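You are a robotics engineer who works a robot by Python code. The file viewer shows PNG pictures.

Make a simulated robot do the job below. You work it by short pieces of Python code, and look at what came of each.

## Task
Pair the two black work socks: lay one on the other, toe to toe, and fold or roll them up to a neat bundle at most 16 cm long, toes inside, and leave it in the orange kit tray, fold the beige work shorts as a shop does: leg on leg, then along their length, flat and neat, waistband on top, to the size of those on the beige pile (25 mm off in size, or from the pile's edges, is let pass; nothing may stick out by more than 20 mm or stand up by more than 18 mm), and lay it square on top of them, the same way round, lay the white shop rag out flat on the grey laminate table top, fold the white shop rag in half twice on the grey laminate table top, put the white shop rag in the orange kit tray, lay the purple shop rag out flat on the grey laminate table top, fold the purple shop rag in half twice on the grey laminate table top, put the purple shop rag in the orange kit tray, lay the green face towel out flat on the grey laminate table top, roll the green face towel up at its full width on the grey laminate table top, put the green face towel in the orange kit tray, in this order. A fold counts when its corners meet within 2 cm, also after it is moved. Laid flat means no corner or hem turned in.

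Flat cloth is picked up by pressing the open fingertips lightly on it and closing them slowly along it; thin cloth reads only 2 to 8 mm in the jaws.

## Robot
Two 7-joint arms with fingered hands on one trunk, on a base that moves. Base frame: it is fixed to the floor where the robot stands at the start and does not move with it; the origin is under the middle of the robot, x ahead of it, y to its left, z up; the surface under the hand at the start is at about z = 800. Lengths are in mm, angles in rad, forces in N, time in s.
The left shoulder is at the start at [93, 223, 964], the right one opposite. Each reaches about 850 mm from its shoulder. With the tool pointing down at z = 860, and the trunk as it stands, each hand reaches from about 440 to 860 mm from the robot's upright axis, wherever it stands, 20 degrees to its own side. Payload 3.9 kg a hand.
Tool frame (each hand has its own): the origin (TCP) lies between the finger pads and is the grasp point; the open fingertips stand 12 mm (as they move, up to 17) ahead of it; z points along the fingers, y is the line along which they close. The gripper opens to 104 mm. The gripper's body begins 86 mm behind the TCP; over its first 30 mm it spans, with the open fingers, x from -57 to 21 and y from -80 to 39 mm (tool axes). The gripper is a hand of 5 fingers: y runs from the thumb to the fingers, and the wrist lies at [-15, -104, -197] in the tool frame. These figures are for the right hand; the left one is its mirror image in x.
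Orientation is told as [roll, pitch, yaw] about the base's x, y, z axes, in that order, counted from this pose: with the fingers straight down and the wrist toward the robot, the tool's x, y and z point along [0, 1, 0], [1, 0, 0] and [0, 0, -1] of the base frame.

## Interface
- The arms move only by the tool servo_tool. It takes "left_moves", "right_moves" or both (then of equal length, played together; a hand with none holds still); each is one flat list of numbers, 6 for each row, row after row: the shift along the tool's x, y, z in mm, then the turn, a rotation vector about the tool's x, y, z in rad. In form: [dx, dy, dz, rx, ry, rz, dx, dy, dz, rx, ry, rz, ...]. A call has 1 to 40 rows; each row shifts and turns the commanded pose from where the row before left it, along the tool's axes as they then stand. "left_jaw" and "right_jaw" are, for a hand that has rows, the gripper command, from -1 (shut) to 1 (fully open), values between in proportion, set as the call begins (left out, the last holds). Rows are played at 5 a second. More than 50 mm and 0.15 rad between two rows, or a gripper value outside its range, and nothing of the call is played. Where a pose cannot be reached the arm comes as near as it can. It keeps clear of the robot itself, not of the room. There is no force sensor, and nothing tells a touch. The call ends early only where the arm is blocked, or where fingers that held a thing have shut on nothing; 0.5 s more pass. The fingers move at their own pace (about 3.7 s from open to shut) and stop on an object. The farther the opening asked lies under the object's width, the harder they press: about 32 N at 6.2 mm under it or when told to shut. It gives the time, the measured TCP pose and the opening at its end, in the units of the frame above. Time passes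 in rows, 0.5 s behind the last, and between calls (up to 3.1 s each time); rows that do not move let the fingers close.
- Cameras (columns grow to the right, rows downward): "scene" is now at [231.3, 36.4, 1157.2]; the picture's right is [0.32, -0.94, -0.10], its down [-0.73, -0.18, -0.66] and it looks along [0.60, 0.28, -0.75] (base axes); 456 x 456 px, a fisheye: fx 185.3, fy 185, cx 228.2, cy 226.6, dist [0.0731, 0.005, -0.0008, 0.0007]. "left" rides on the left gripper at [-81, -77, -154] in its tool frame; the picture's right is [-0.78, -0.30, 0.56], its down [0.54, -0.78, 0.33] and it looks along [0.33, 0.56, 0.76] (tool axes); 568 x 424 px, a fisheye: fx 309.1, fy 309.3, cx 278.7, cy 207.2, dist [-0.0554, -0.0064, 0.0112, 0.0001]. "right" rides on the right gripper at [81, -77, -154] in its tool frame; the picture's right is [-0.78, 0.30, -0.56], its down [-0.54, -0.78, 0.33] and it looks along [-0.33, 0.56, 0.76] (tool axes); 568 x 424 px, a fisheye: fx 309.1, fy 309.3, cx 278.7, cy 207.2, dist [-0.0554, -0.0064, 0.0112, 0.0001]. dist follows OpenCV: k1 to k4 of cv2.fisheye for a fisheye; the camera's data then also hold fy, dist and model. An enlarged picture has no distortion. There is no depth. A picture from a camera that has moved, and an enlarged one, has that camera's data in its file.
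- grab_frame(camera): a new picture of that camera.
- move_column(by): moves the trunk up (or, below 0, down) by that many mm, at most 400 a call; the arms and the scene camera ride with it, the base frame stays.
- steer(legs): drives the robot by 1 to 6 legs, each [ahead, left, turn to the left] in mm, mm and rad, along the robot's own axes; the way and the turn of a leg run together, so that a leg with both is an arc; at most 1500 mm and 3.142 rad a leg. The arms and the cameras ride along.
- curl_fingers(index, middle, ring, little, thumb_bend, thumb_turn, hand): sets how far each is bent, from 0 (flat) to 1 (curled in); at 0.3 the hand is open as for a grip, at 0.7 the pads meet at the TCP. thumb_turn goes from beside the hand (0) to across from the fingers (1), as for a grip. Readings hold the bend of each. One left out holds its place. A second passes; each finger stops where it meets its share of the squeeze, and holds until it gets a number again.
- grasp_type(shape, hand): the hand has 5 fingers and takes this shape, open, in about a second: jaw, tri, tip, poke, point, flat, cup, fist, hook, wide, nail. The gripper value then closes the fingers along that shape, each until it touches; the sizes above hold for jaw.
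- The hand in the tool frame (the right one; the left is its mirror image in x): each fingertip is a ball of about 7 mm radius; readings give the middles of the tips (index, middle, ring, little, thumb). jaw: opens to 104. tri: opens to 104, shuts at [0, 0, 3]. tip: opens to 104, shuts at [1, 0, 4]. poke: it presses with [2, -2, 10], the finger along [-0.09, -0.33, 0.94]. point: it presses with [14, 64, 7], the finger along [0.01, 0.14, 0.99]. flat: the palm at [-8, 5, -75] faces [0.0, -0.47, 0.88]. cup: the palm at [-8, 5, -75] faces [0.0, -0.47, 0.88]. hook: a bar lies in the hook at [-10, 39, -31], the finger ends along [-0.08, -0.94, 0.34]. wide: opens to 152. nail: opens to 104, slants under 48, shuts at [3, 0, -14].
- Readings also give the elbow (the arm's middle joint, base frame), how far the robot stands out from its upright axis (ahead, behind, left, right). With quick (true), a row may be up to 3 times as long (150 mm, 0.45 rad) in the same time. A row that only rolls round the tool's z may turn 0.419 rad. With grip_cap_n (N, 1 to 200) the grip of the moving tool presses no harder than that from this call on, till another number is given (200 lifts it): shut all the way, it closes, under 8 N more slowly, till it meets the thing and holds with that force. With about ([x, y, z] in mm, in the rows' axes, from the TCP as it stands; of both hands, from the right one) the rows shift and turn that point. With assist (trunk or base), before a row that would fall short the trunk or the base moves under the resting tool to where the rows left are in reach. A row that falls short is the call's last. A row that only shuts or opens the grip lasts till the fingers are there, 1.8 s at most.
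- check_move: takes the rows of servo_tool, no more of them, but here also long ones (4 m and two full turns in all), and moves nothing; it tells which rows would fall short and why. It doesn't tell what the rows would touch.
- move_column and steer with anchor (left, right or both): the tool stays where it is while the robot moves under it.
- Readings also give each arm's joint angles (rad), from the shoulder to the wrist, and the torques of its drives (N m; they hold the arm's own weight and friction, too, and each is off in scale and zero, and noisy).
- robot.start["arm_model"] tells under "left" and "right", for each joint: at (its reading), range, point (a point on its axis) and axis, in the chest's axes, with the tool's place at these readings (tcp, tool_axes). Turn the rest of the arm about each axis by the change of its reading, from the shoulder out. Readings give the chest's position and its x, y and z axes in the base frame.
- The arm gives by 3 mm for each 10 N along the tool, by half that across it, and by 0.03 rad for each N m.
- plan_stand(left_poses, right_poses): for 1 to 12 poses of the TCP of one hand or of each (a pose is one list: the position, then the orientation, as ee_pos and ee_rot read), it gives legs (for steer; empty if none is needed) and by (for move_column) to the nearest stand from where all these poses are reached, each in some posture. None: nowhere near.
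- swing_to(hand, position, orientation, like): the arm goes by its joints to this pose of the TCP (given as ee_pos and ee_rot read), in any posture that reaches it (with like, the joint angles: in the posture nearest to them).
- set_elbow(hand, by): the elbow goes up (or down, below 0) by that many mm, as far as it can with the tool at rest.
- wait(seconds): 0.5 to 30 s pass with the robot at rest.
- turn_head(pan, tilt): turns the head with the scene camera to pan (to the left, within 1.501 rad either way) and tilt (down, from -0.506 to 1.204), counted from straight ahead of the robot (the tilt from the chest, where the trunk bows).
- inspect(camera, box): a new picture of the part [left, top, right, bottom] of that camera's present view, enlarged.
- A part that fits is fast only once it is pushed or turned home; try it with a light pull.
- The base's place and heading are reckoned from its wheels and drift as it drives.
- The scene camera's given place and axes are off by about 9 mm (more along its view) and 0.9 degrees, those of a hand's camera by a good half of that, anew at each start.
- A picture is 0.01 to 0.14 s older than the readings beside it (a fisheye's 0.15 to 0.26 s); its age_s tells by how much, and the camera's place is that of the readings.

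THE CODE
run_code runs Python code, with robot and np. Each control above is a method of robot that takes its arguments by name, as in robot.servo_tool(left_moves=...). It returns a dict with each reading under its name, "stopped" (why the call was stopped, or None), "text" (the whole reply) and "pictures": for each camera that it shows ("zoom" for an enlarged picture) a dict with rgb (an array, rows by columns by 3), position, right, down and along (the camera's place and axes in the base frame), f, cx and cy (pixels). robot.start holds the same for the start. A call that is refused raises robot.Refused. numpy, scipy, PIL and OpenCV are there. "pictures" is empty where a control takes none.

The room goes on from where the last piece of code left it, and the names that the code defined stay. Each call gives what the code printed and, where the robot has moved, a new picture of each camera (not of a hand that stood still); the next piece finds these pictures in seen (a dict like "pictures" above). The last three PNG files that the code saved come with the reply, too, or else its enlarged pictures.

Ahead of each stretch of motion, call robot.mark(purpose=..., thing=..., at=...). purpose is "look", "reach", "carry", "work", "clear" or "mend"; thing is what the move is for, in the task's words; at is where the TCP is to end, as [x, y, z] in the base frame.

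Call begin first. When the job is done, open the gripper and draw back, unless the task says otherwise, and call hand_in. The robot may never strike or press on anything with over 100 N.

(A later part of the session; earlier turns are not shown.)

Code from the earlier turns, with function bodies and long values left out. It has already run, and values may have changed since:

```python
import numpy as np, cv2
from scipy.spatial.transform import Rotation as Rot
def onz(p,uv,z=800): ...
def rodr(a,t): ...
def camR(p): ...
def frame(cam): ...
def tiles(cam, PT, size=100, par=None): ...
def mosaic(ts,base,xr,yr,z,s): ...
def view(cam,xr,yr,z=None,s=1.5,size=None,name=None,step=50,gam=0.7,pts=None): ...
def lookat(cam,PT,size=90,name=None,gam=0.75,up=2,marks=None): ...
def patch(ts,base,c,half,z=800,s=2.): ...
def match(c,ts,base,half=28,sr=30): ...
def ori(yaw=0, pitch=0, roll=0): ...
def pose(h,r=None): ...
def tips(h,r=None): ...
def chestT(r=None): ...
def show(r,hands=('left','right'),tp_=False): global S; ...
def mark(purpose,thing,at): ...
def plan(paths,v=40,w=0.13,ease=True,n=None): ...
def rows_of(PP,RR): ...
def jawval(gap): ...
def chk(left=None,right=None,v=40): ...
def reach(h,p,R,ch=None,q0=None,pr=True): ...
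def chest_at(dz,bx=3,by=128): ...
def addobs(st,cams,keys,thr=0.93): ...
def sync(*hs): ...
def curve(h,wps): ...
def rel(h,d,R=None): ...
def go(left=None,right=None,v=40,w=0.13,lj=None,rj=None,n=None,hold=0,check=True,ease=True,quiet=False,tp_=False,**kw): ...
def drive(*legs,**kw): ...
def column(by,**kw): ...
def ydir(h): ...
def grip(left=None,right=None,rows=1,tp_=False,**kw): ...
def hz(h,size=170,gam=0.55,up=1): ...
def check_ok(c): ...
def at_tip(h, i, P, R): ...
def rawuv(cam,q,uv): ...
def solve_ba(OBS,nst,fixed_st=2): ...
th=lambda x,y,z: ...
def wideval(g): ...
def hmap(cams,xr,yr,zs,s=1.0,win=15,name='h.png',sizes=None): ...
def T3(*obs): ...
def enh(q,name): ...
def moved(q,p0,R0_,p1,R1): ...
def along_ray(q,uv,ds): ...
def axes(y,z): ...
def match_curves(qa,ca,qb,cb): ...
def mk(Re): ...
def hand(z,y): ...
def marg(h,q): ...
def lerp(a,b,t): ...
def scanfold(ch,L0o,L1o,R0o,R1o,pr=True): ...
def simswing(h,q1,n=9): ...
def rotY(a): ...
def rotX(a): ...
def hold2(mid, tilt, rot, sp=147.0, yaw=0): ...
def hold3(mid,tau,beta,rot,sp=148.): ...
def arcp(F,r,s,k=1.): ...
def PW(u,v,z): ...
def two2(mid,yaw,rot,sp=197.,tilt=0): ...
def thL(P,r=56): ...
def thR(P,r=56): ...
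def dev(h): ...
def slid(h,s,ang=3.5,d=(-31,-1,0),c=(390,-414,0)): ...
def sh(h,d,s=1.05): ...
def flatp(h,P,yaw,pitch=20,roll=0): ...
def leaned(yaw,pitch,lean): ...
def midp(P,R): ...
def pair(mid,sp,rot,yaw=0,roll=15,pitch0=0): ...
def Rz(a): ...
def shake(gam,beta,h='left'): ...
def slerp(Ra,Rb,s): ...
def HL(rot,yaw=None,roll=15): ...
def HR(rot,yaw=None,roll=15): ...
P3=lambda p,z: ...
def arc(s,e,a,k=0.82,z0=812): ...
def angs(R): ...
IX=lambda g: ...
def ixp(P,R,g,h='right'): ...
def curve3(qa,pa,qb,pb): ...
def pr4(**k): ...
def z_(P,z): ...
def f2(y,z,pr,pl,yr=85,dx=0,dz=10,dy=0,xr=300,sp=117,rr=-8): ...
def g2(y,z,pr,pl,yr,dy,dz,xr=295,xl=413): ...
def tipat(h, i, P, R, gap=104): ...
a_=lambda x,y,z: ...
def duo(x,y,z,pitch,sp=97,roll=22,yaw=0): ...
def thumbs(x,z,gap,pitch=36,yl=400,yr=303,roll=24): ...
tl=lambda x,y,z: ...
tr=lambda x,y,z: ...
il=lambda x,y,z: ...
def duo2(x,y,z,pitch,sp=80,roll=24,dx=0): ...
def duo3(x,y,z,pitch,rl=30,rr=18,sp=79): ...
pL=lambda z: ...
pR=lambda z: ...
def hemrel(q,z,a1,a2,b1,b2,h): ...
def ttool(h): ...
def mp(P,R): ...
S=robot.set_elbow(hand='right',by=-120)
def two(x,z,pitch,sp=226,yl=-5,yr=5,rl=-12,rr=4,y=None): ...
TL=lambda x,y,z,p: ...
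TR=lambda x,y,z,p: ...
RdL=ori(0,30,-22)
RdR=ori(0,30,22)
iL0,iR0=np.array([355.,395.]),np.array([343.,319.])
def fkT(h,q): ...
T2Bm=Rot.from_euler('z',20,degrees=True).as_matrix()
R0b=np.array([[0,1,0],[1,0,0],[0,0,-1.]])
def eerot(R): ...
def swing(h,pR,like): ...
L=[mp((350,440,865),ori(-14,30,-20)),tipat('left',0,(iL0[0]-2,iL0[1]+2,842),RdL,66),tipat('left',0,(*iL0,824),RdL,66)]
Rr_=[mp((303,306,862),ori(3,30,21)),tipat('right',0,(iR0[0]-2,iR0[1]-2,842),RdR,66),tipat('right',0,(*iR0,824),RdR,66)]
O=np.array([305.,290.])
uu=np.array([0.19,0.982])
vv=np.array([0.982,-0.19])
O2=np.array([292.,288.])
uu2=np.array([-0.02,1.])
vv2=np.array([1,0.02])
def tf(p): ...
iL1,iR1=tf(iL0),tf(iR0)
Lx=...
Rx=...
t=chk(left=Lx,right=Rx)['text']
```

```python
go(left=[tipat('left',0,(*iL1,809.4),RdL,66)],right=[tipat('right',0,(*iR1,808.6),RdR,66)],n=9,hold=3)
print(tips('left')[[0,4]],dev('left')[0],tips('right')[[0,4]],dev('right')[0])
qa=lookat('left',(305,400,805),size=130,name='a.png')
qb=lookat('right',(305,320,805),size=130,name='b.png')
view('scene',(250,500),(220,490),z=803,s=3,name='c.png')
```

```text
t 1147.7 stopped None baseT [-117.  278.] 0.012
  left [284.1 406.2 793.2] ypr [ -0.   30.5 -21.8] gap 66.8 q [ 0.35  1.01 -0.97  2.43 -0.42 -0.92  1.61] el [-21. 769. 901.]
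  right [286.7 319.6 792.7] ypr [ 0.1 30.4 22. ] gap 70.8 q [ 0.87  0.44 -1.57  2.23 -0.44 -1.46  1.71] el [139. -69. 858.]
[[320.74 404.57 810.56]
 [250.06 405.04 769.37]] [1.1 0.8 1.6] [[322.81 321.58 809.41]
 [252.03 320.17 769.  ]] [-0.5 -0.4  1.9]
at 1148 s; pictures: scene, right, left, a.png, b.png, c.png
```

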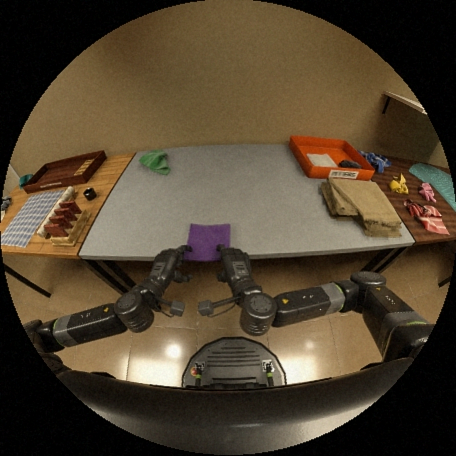

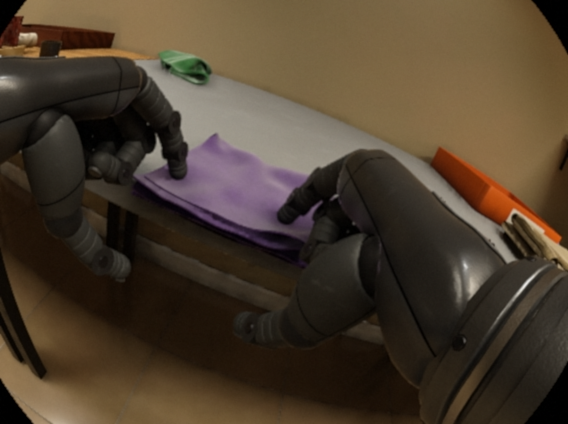

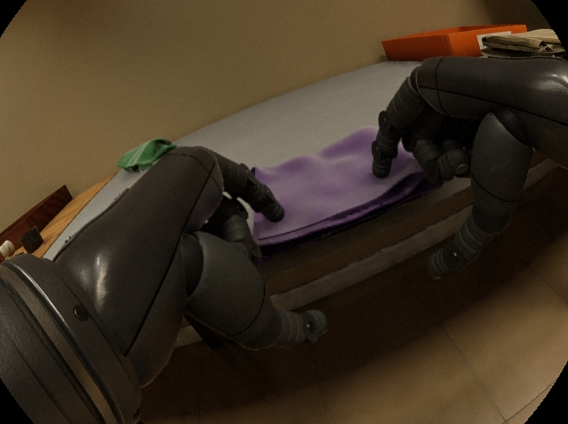

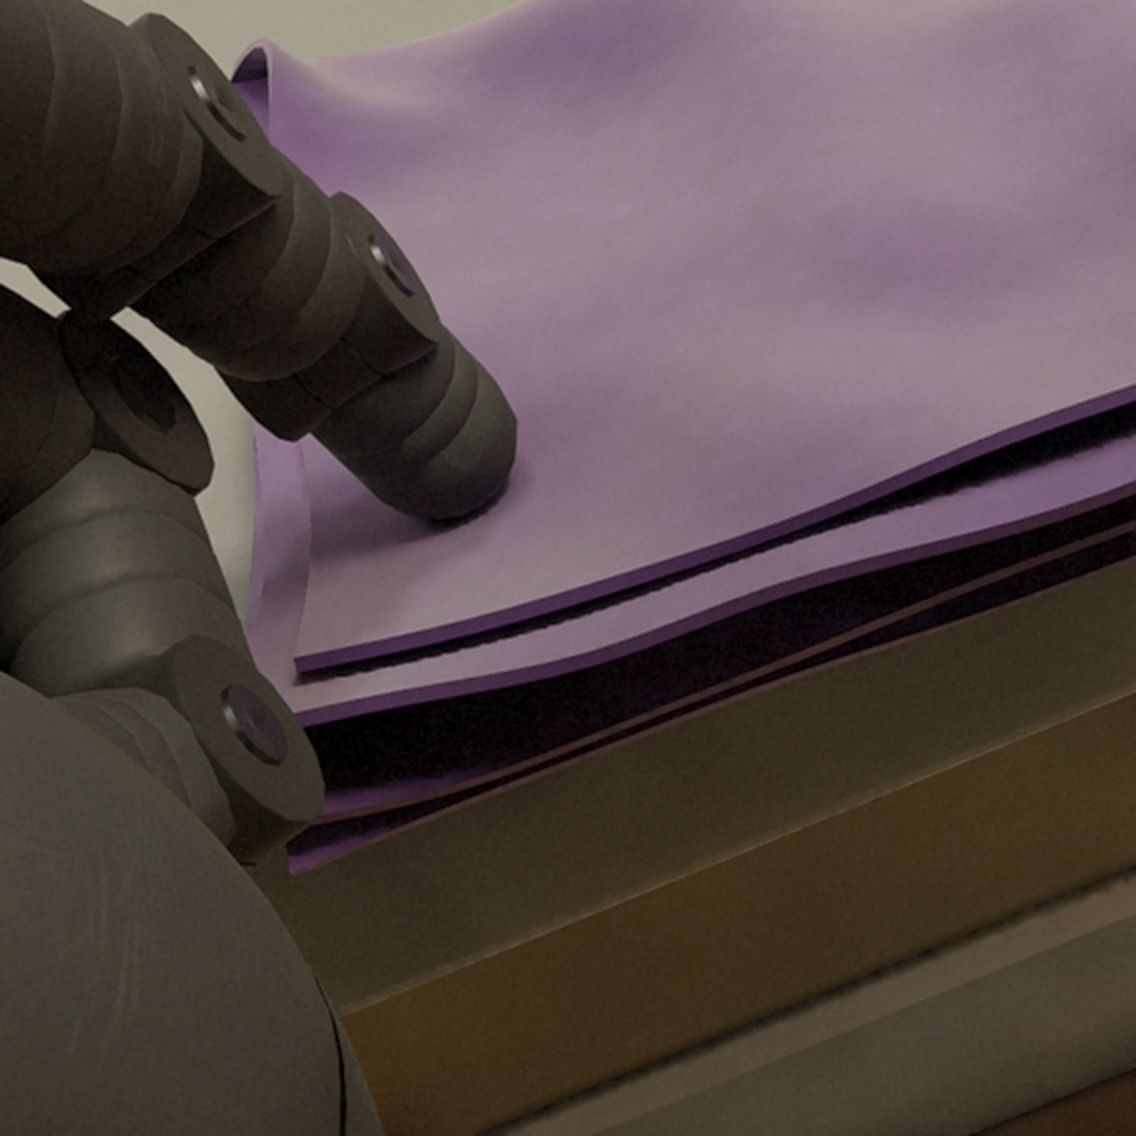

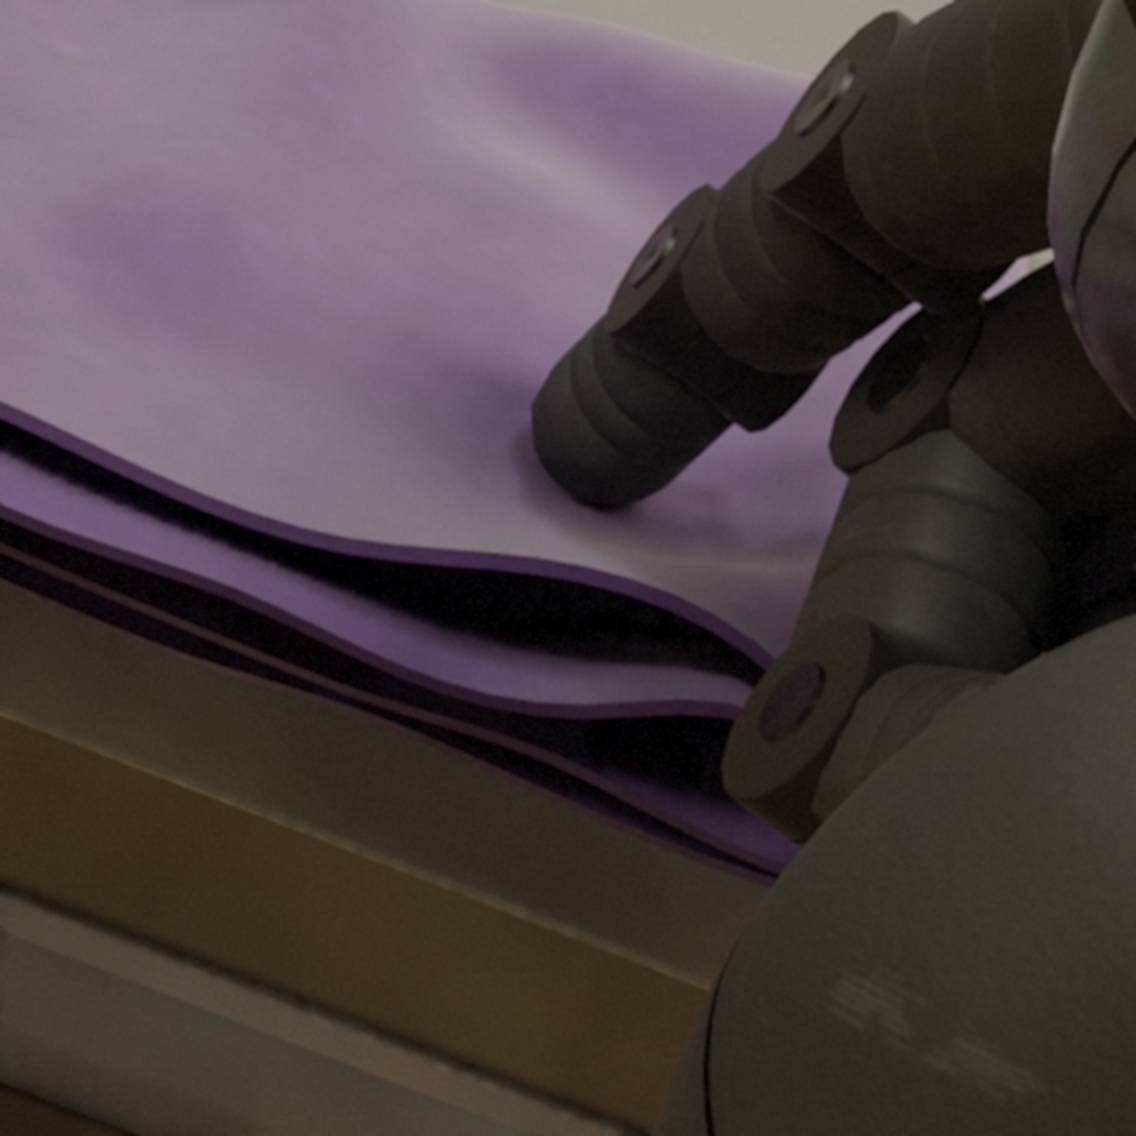

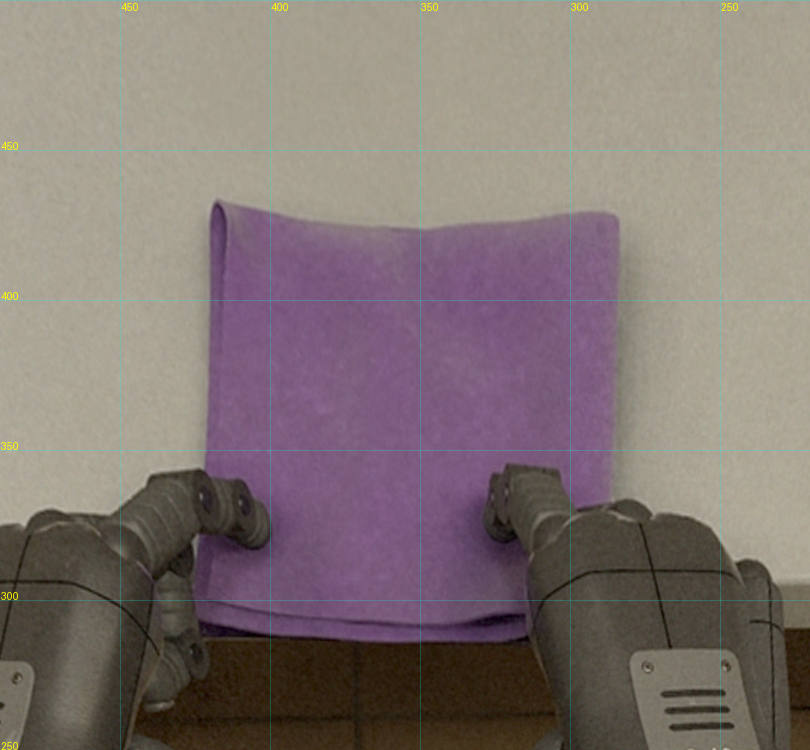

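```python
mark('reach','purple shop rag, folded packet',(324,323,802))
a=thumbs(258,777,64,pitch=34,yl=404,yr=322,roll=23); b=thumbs(280,778,60,yl=403,yr=323); c=thumbs(294,779,60,yl=403,yr=323)
go(left=[tipat('left',0,(*iL1,820),RdL,66),a[0],b[0],c[0]],right=[tipat('right',0,(*iR1,820),RdR,66),a[1],b[1],c[1]],n=8,hold=3,lj=jawval(60),rj=jawval(60))
print(tips('left')[[0,4]],tips('right')[[0,4]])
qa=lookat('left',(298,400,795),size=110,name='a.png')
qb=lookat('right',(298,325,795),size=110,name='b.png')
qc=lookat('right',(298,405,795),size=80,name='c.png')
```

```text
t 1150.0 stopped None baseT [-117.  278.] 0.012
  left [324.6 405.1 803. ] ypr [  0.1  36.1 -23.7] gap 58.6 q [ 0.38  0.97 -0.93  2.33 -0.47 -0.8   1.65] el [-12. 761. 893.]
  right [323.3 321.2 804.9] ypr [-0.4 36.3 24. ] gap 59.2 q [ 0.92  0.46 -1.56  2.16 -0.51 -1.35  1.76] el [146. -75. 869.]
[[355.97 403.45 821.64]
 [296.14 403.83 779.1 ]] [[355.41 322.22 822.97]
 [295.35 321.83 781.08]]
at 1150 s; pictures: scene, right, left, a.png, b.png, c.png
```

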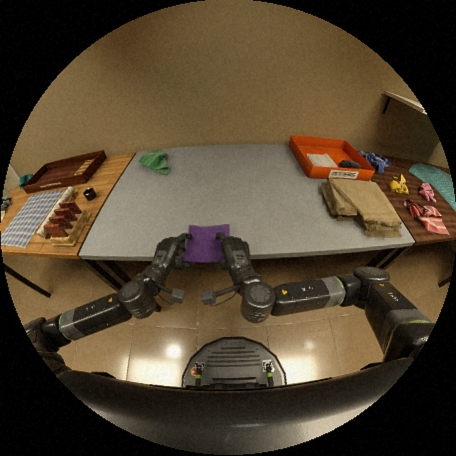

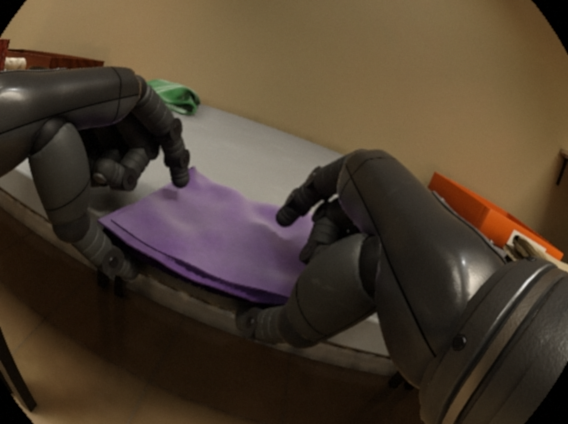

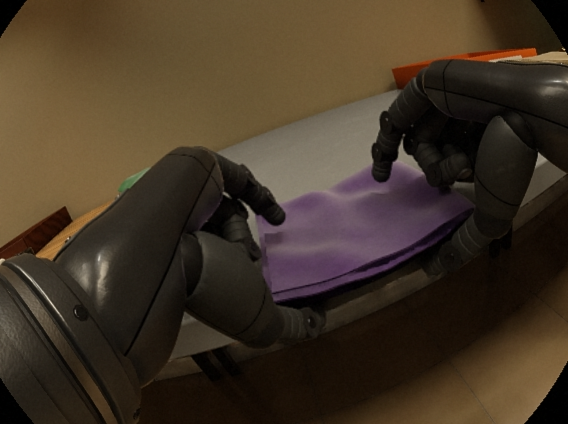

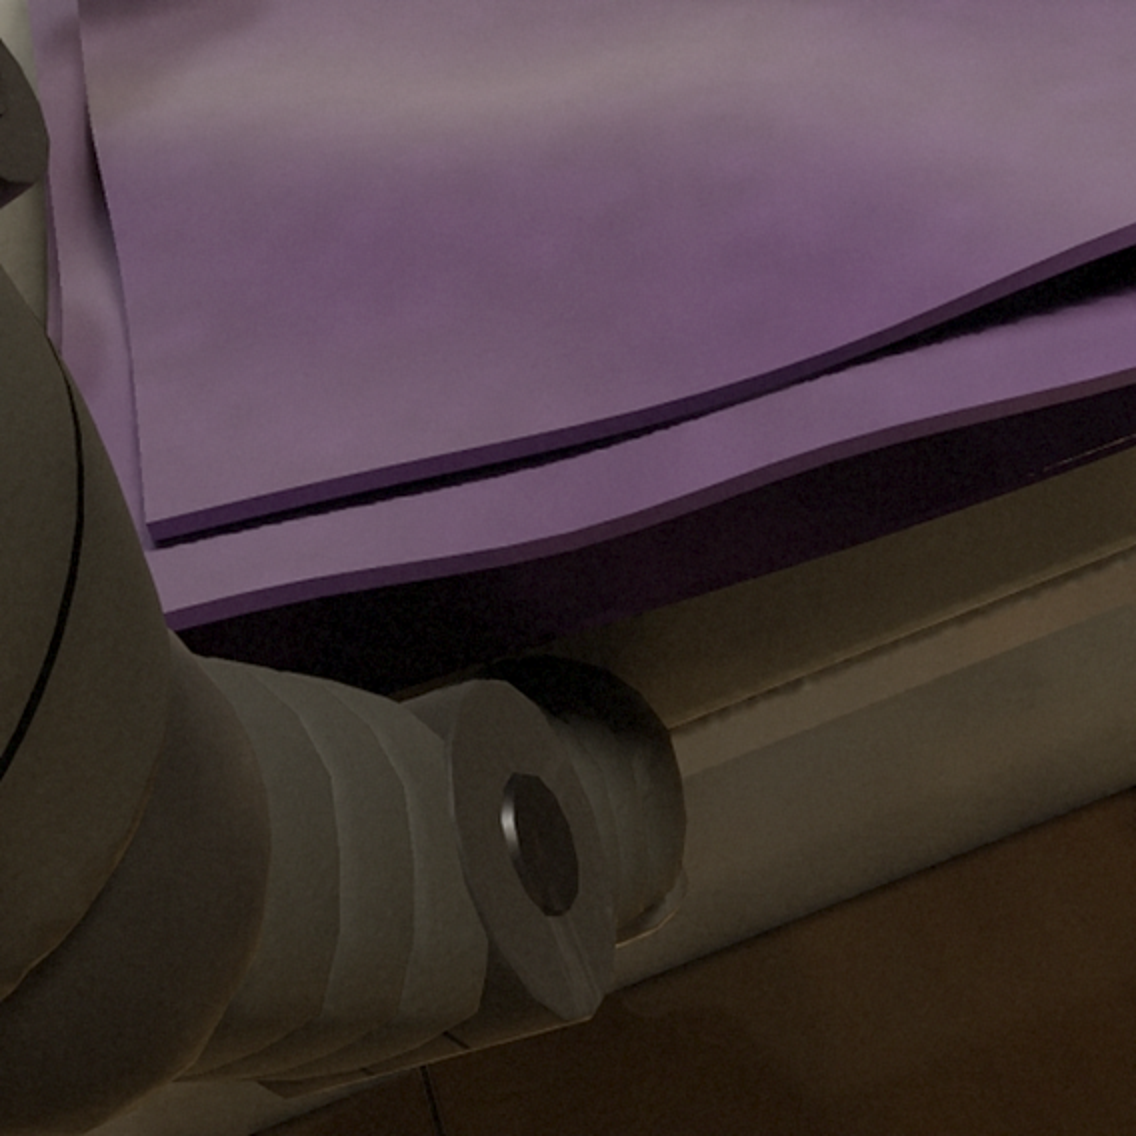

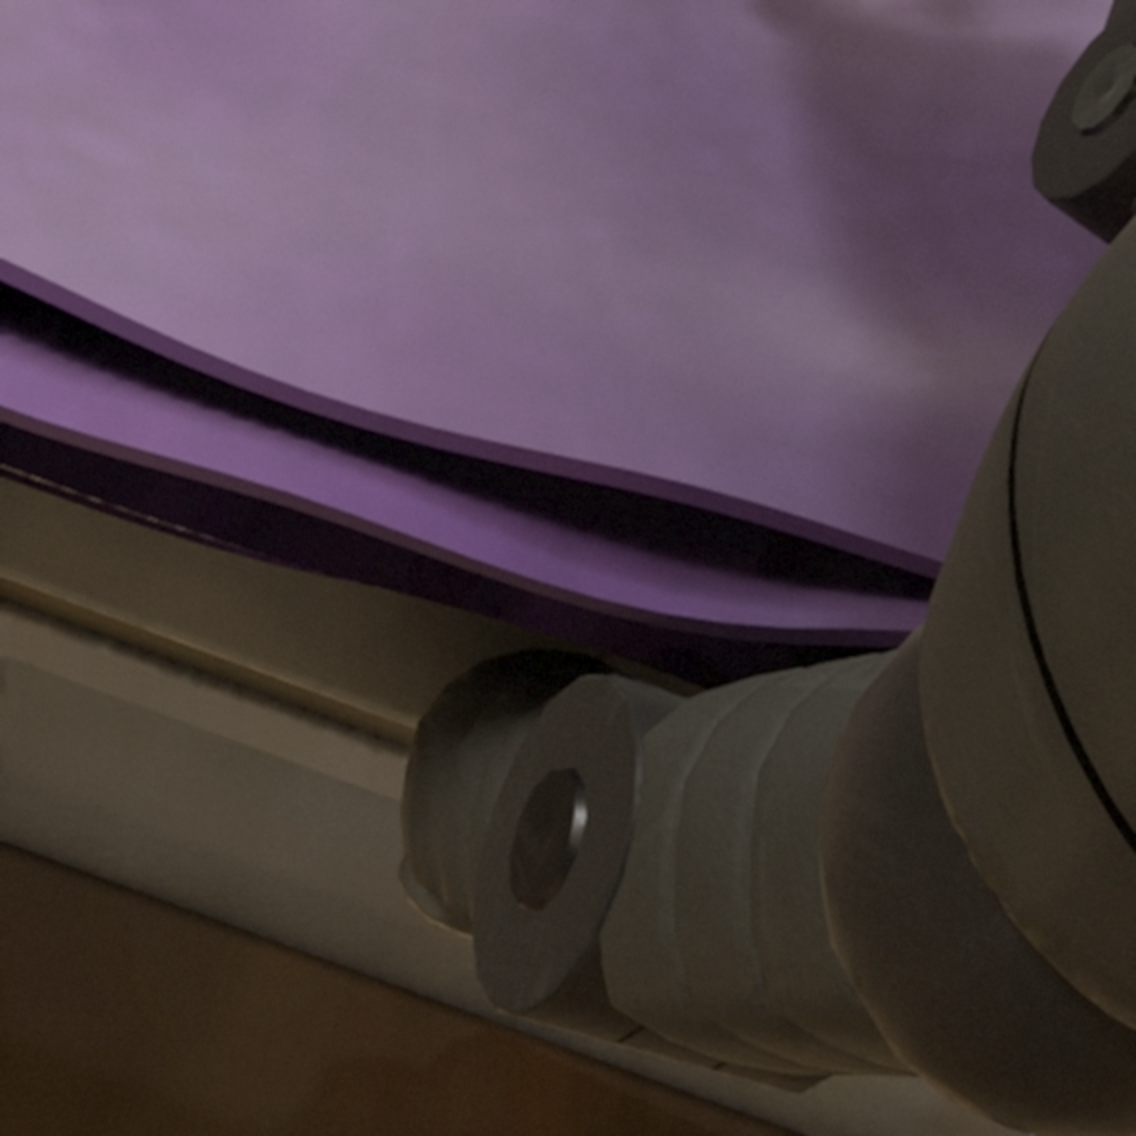

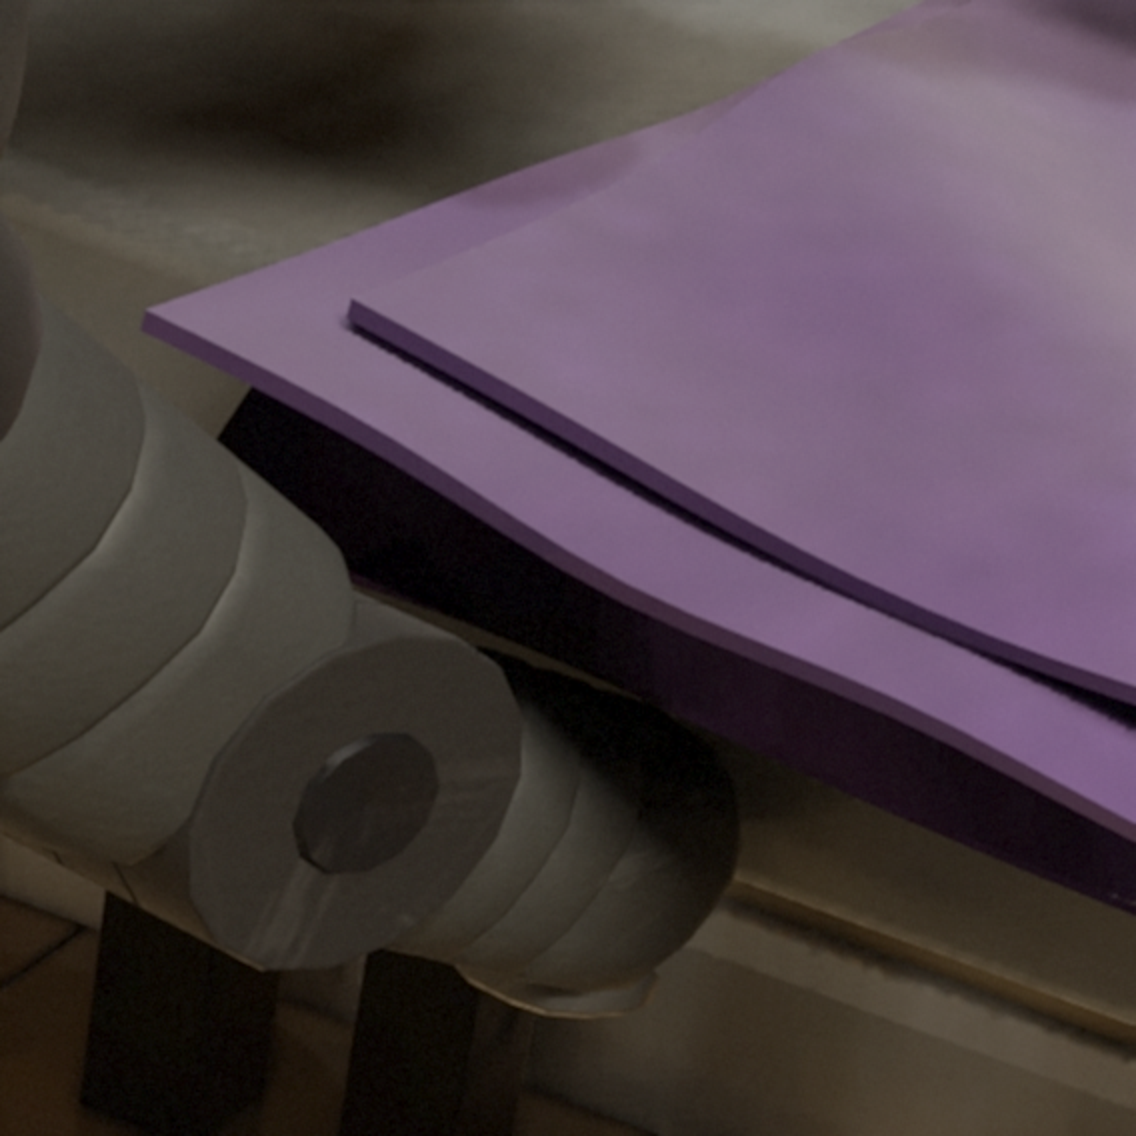

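```python
for z in (786,790,794): print(z,onz(qa,(640,615),z).round(1),onz(qb,(480,615),z).round(1))
mark('work','purple shop rag, pinch the packet',(324,323,826))
w=[thumbs(292.5,789,60,yl=403,yr=323),thumbs(292,796,60,yl=403,yr=323),thumbs(294.5,803,60,yl=403,yr=323)]
go(left=[x[0] for x in w],right=[x[1] for x in w],n=8,hold=2)
print(tips('left')[[0,4]],tips('right')[[0,4]])
qa=lookat('left',(298,400,810),size=110,name='a.png')
qb=lookat('right',(298,325,810),size=110,name='b.png')
qc=lookat('right',(298,405,810),size=80,name='c.png')
```

```text
786 [299.5 396.4 786. ] [299.  329.5 786. ]
790 [294.7 396.5 790. ] [294.1 329.5 790. ]
794 [289.9 396.6 794. ] [289.1 329.5 794. ]
t 1152.1 stopped None baseT [-117.  278.] 0.012
  left [325.2 405.  827.2] ypr [  0.1  36.1 -23.7] gap 58.6 q [ 0.45  1.   -0.94  2.38 -0.39 -0.85  1.62] el [ -2. 766. 904.]
  right [323.8 320.8 829. ] ypr [-0.4 36.3 24. ] gap 59.2 q [ 0.94  0.46 -1.52  2.21 -0.45 -1.39  1.71] el [153. -74. 875.]
[[356.57 403.34 845.84]
 [296.74 403.72 803.3 ]] [[355.9  321.82 847.07]
 [295.84 321.43 805.18]]
at 1152 s; pictures: scene, right, left, a.png, b.png, c.png
```

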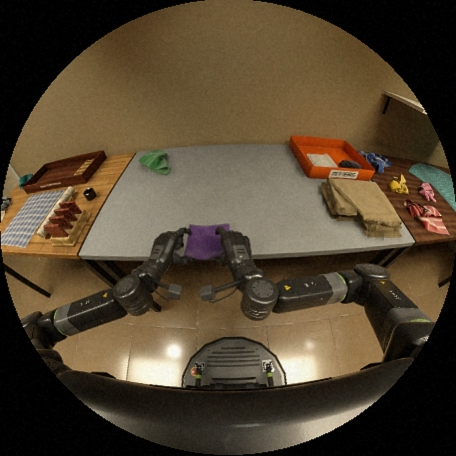

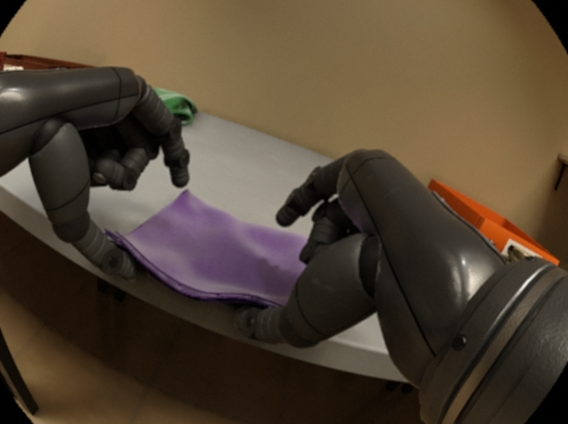

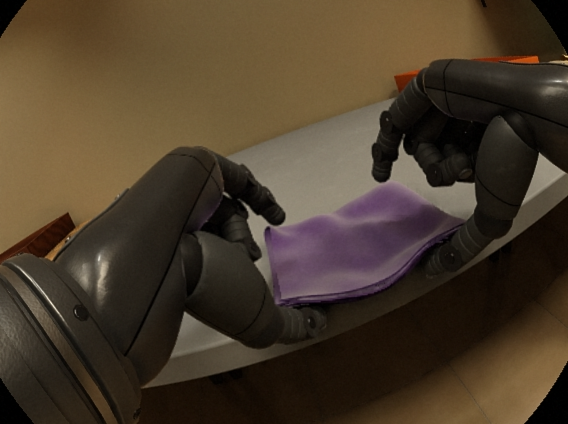

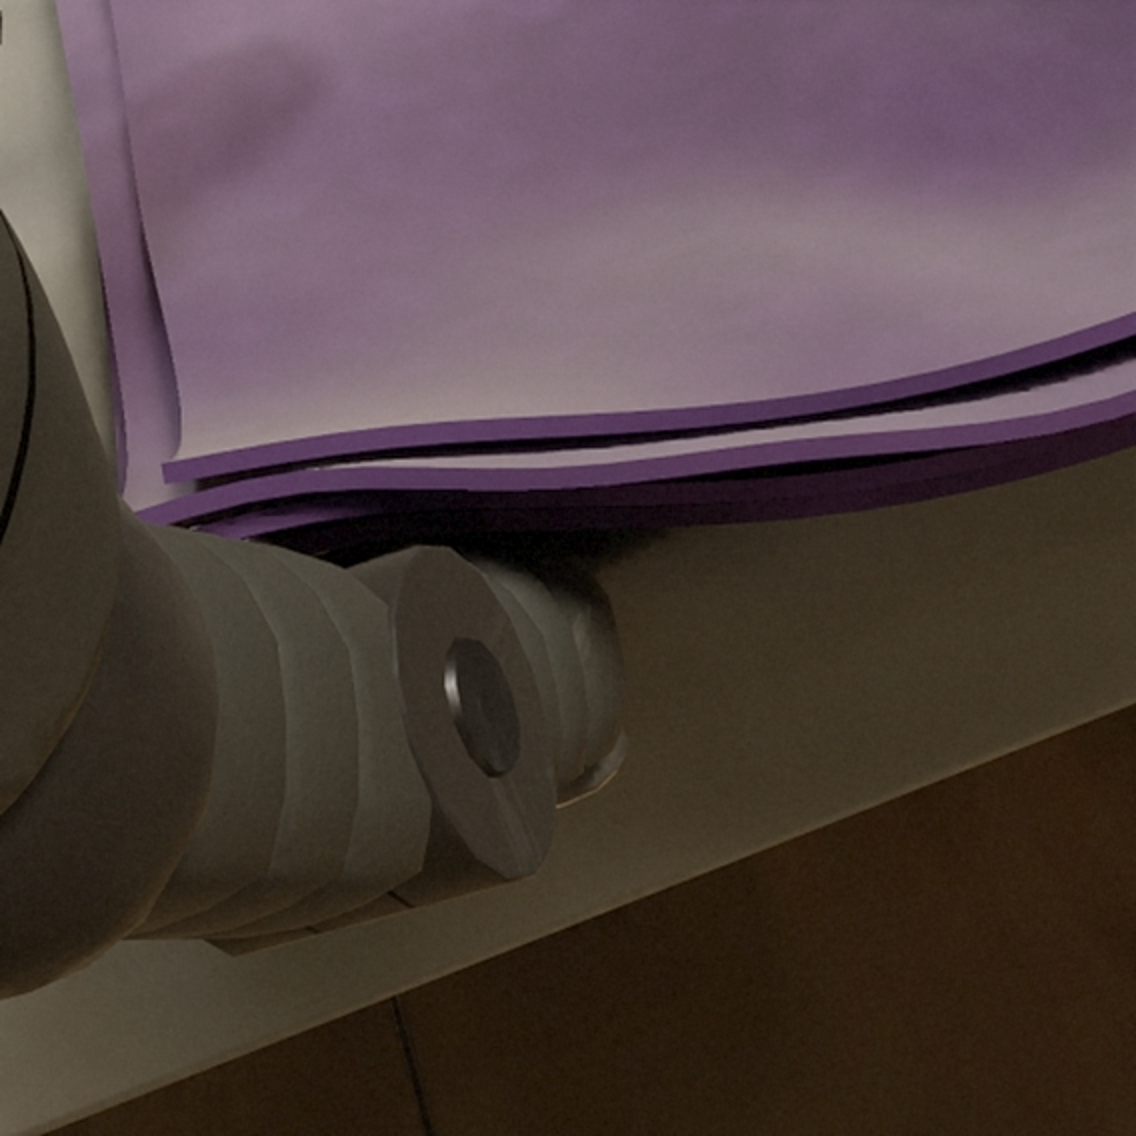

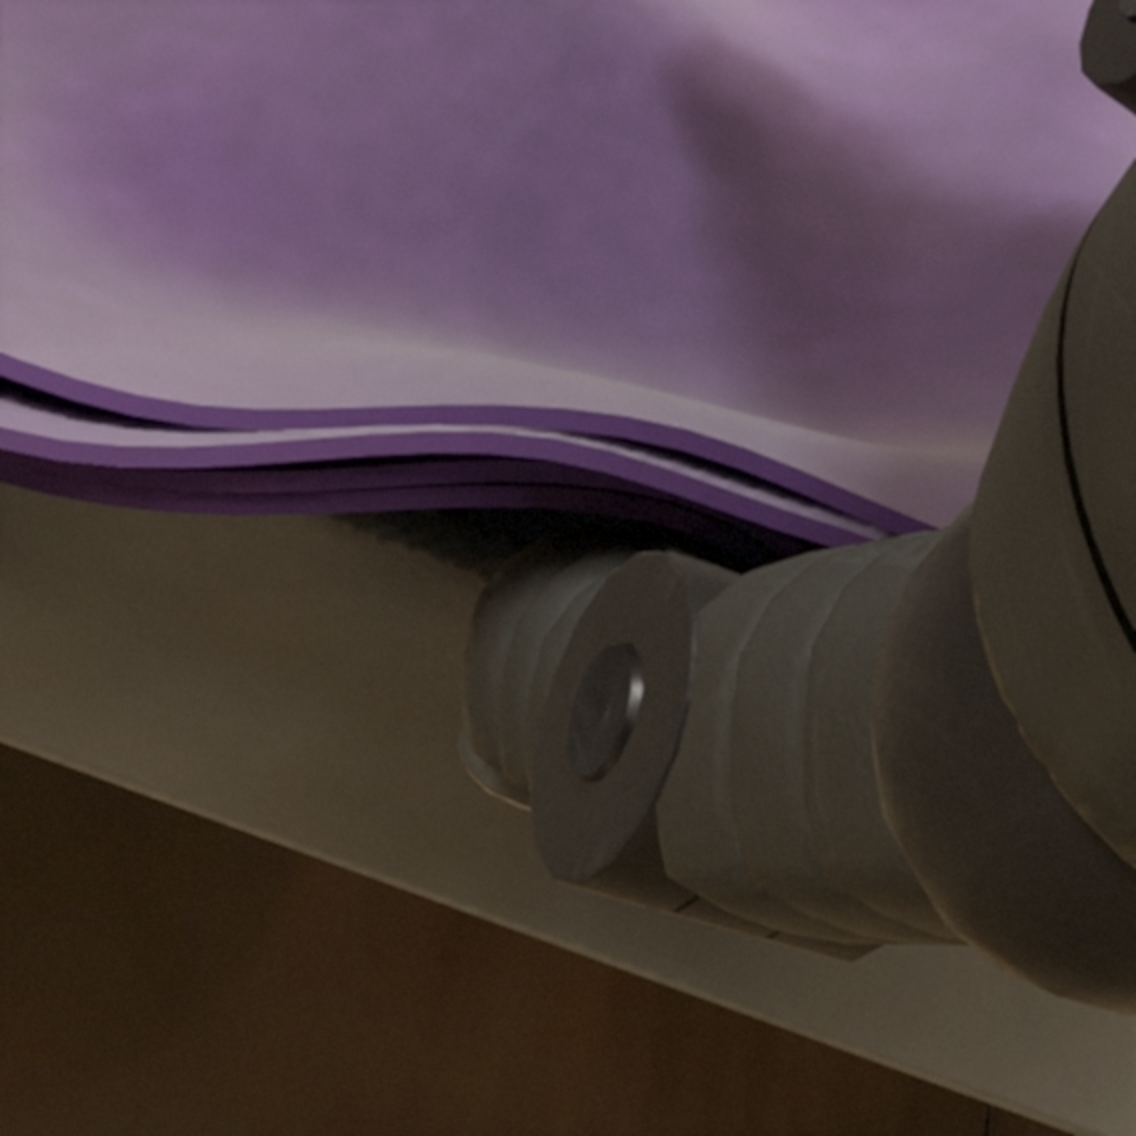

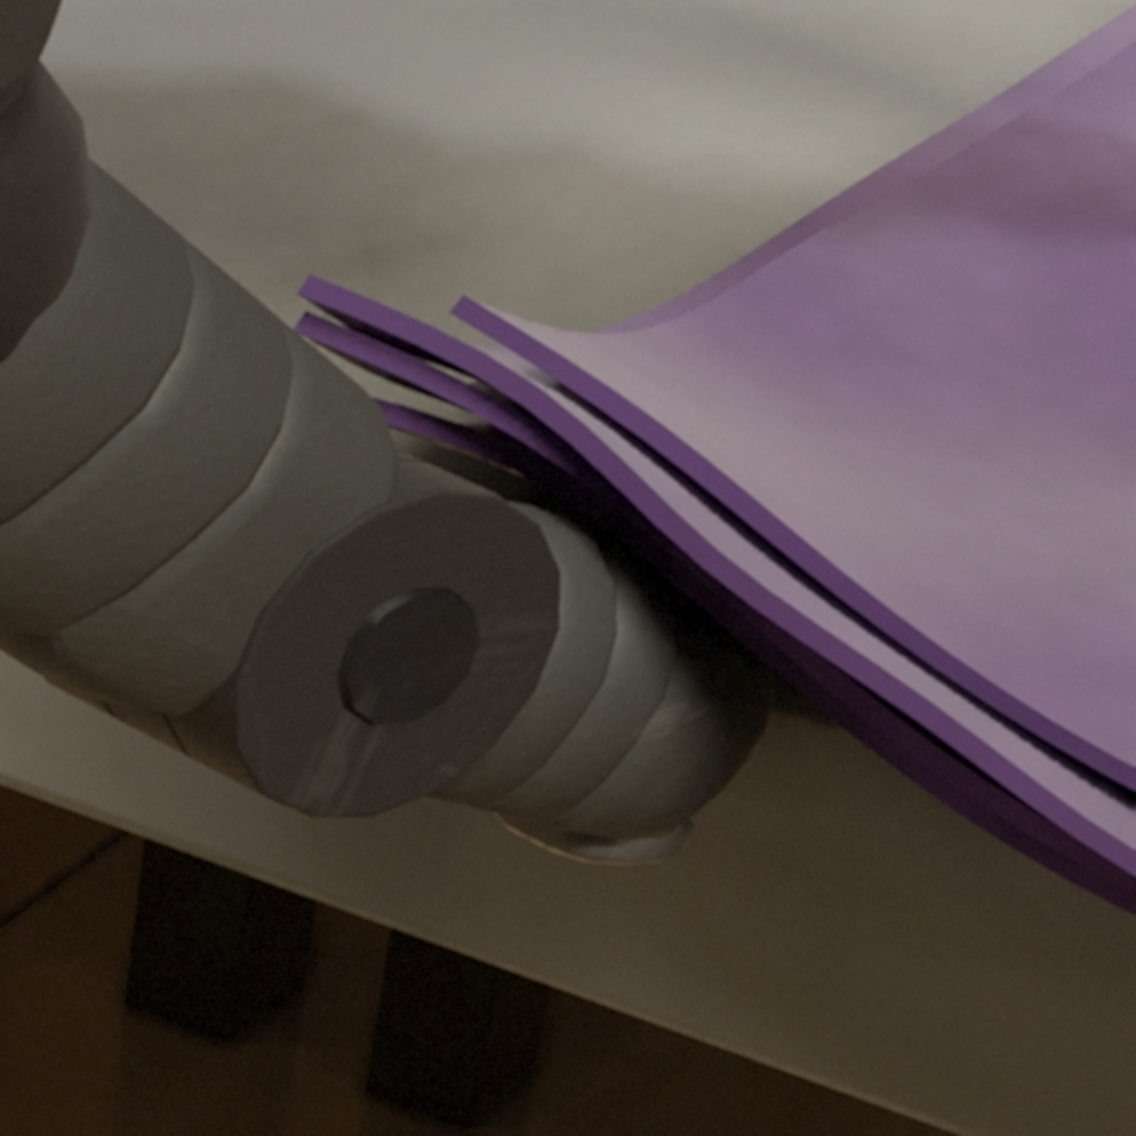

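```python
w=thumbs(304,811,20,yl=403,yr=323)
go(left=[w[0]],right=[w[1]],n=7,hold=2,lj=jawval(20),rj=jawval(20),ease=False)
print(tips('left')[[0,4]],tips('right')[[0,4]])
qa=lookat('left',(308,400,815),size=110,name='a.png')
qb=lookat('right',(308,325,815),size=110,name='b.png')
qc=lookat('right',(308,405,815),size=80,name='c.png')
```

```text
t 1155.2 stopped None baseT [-117.  278.] 0.012
  left [316.3 404.4 823.3] ypr [ -0.   35.8 -23.6] gap 19.6 q [ 0.42  1.   -0.94  2.4  -0.41 -0.86  1.62] el [ -7. 767. 903.]
  right [317.4 321.5 824.5] ypr [-0.4 36.4 23.9] gap 21.3 q [ 0.92  0.46 -1.53  2.21 -0.48 -1.4   1.71] el [149. -72. 870.]
[[326.41 402.45 827.22]
 [299.72 402.25 808.33]] [[333.67 322.66 831.45]
 [304.76 322.43 811.68]]
at 1155 s; pictures: scene, right, left, a.png, b.png, c.png
```

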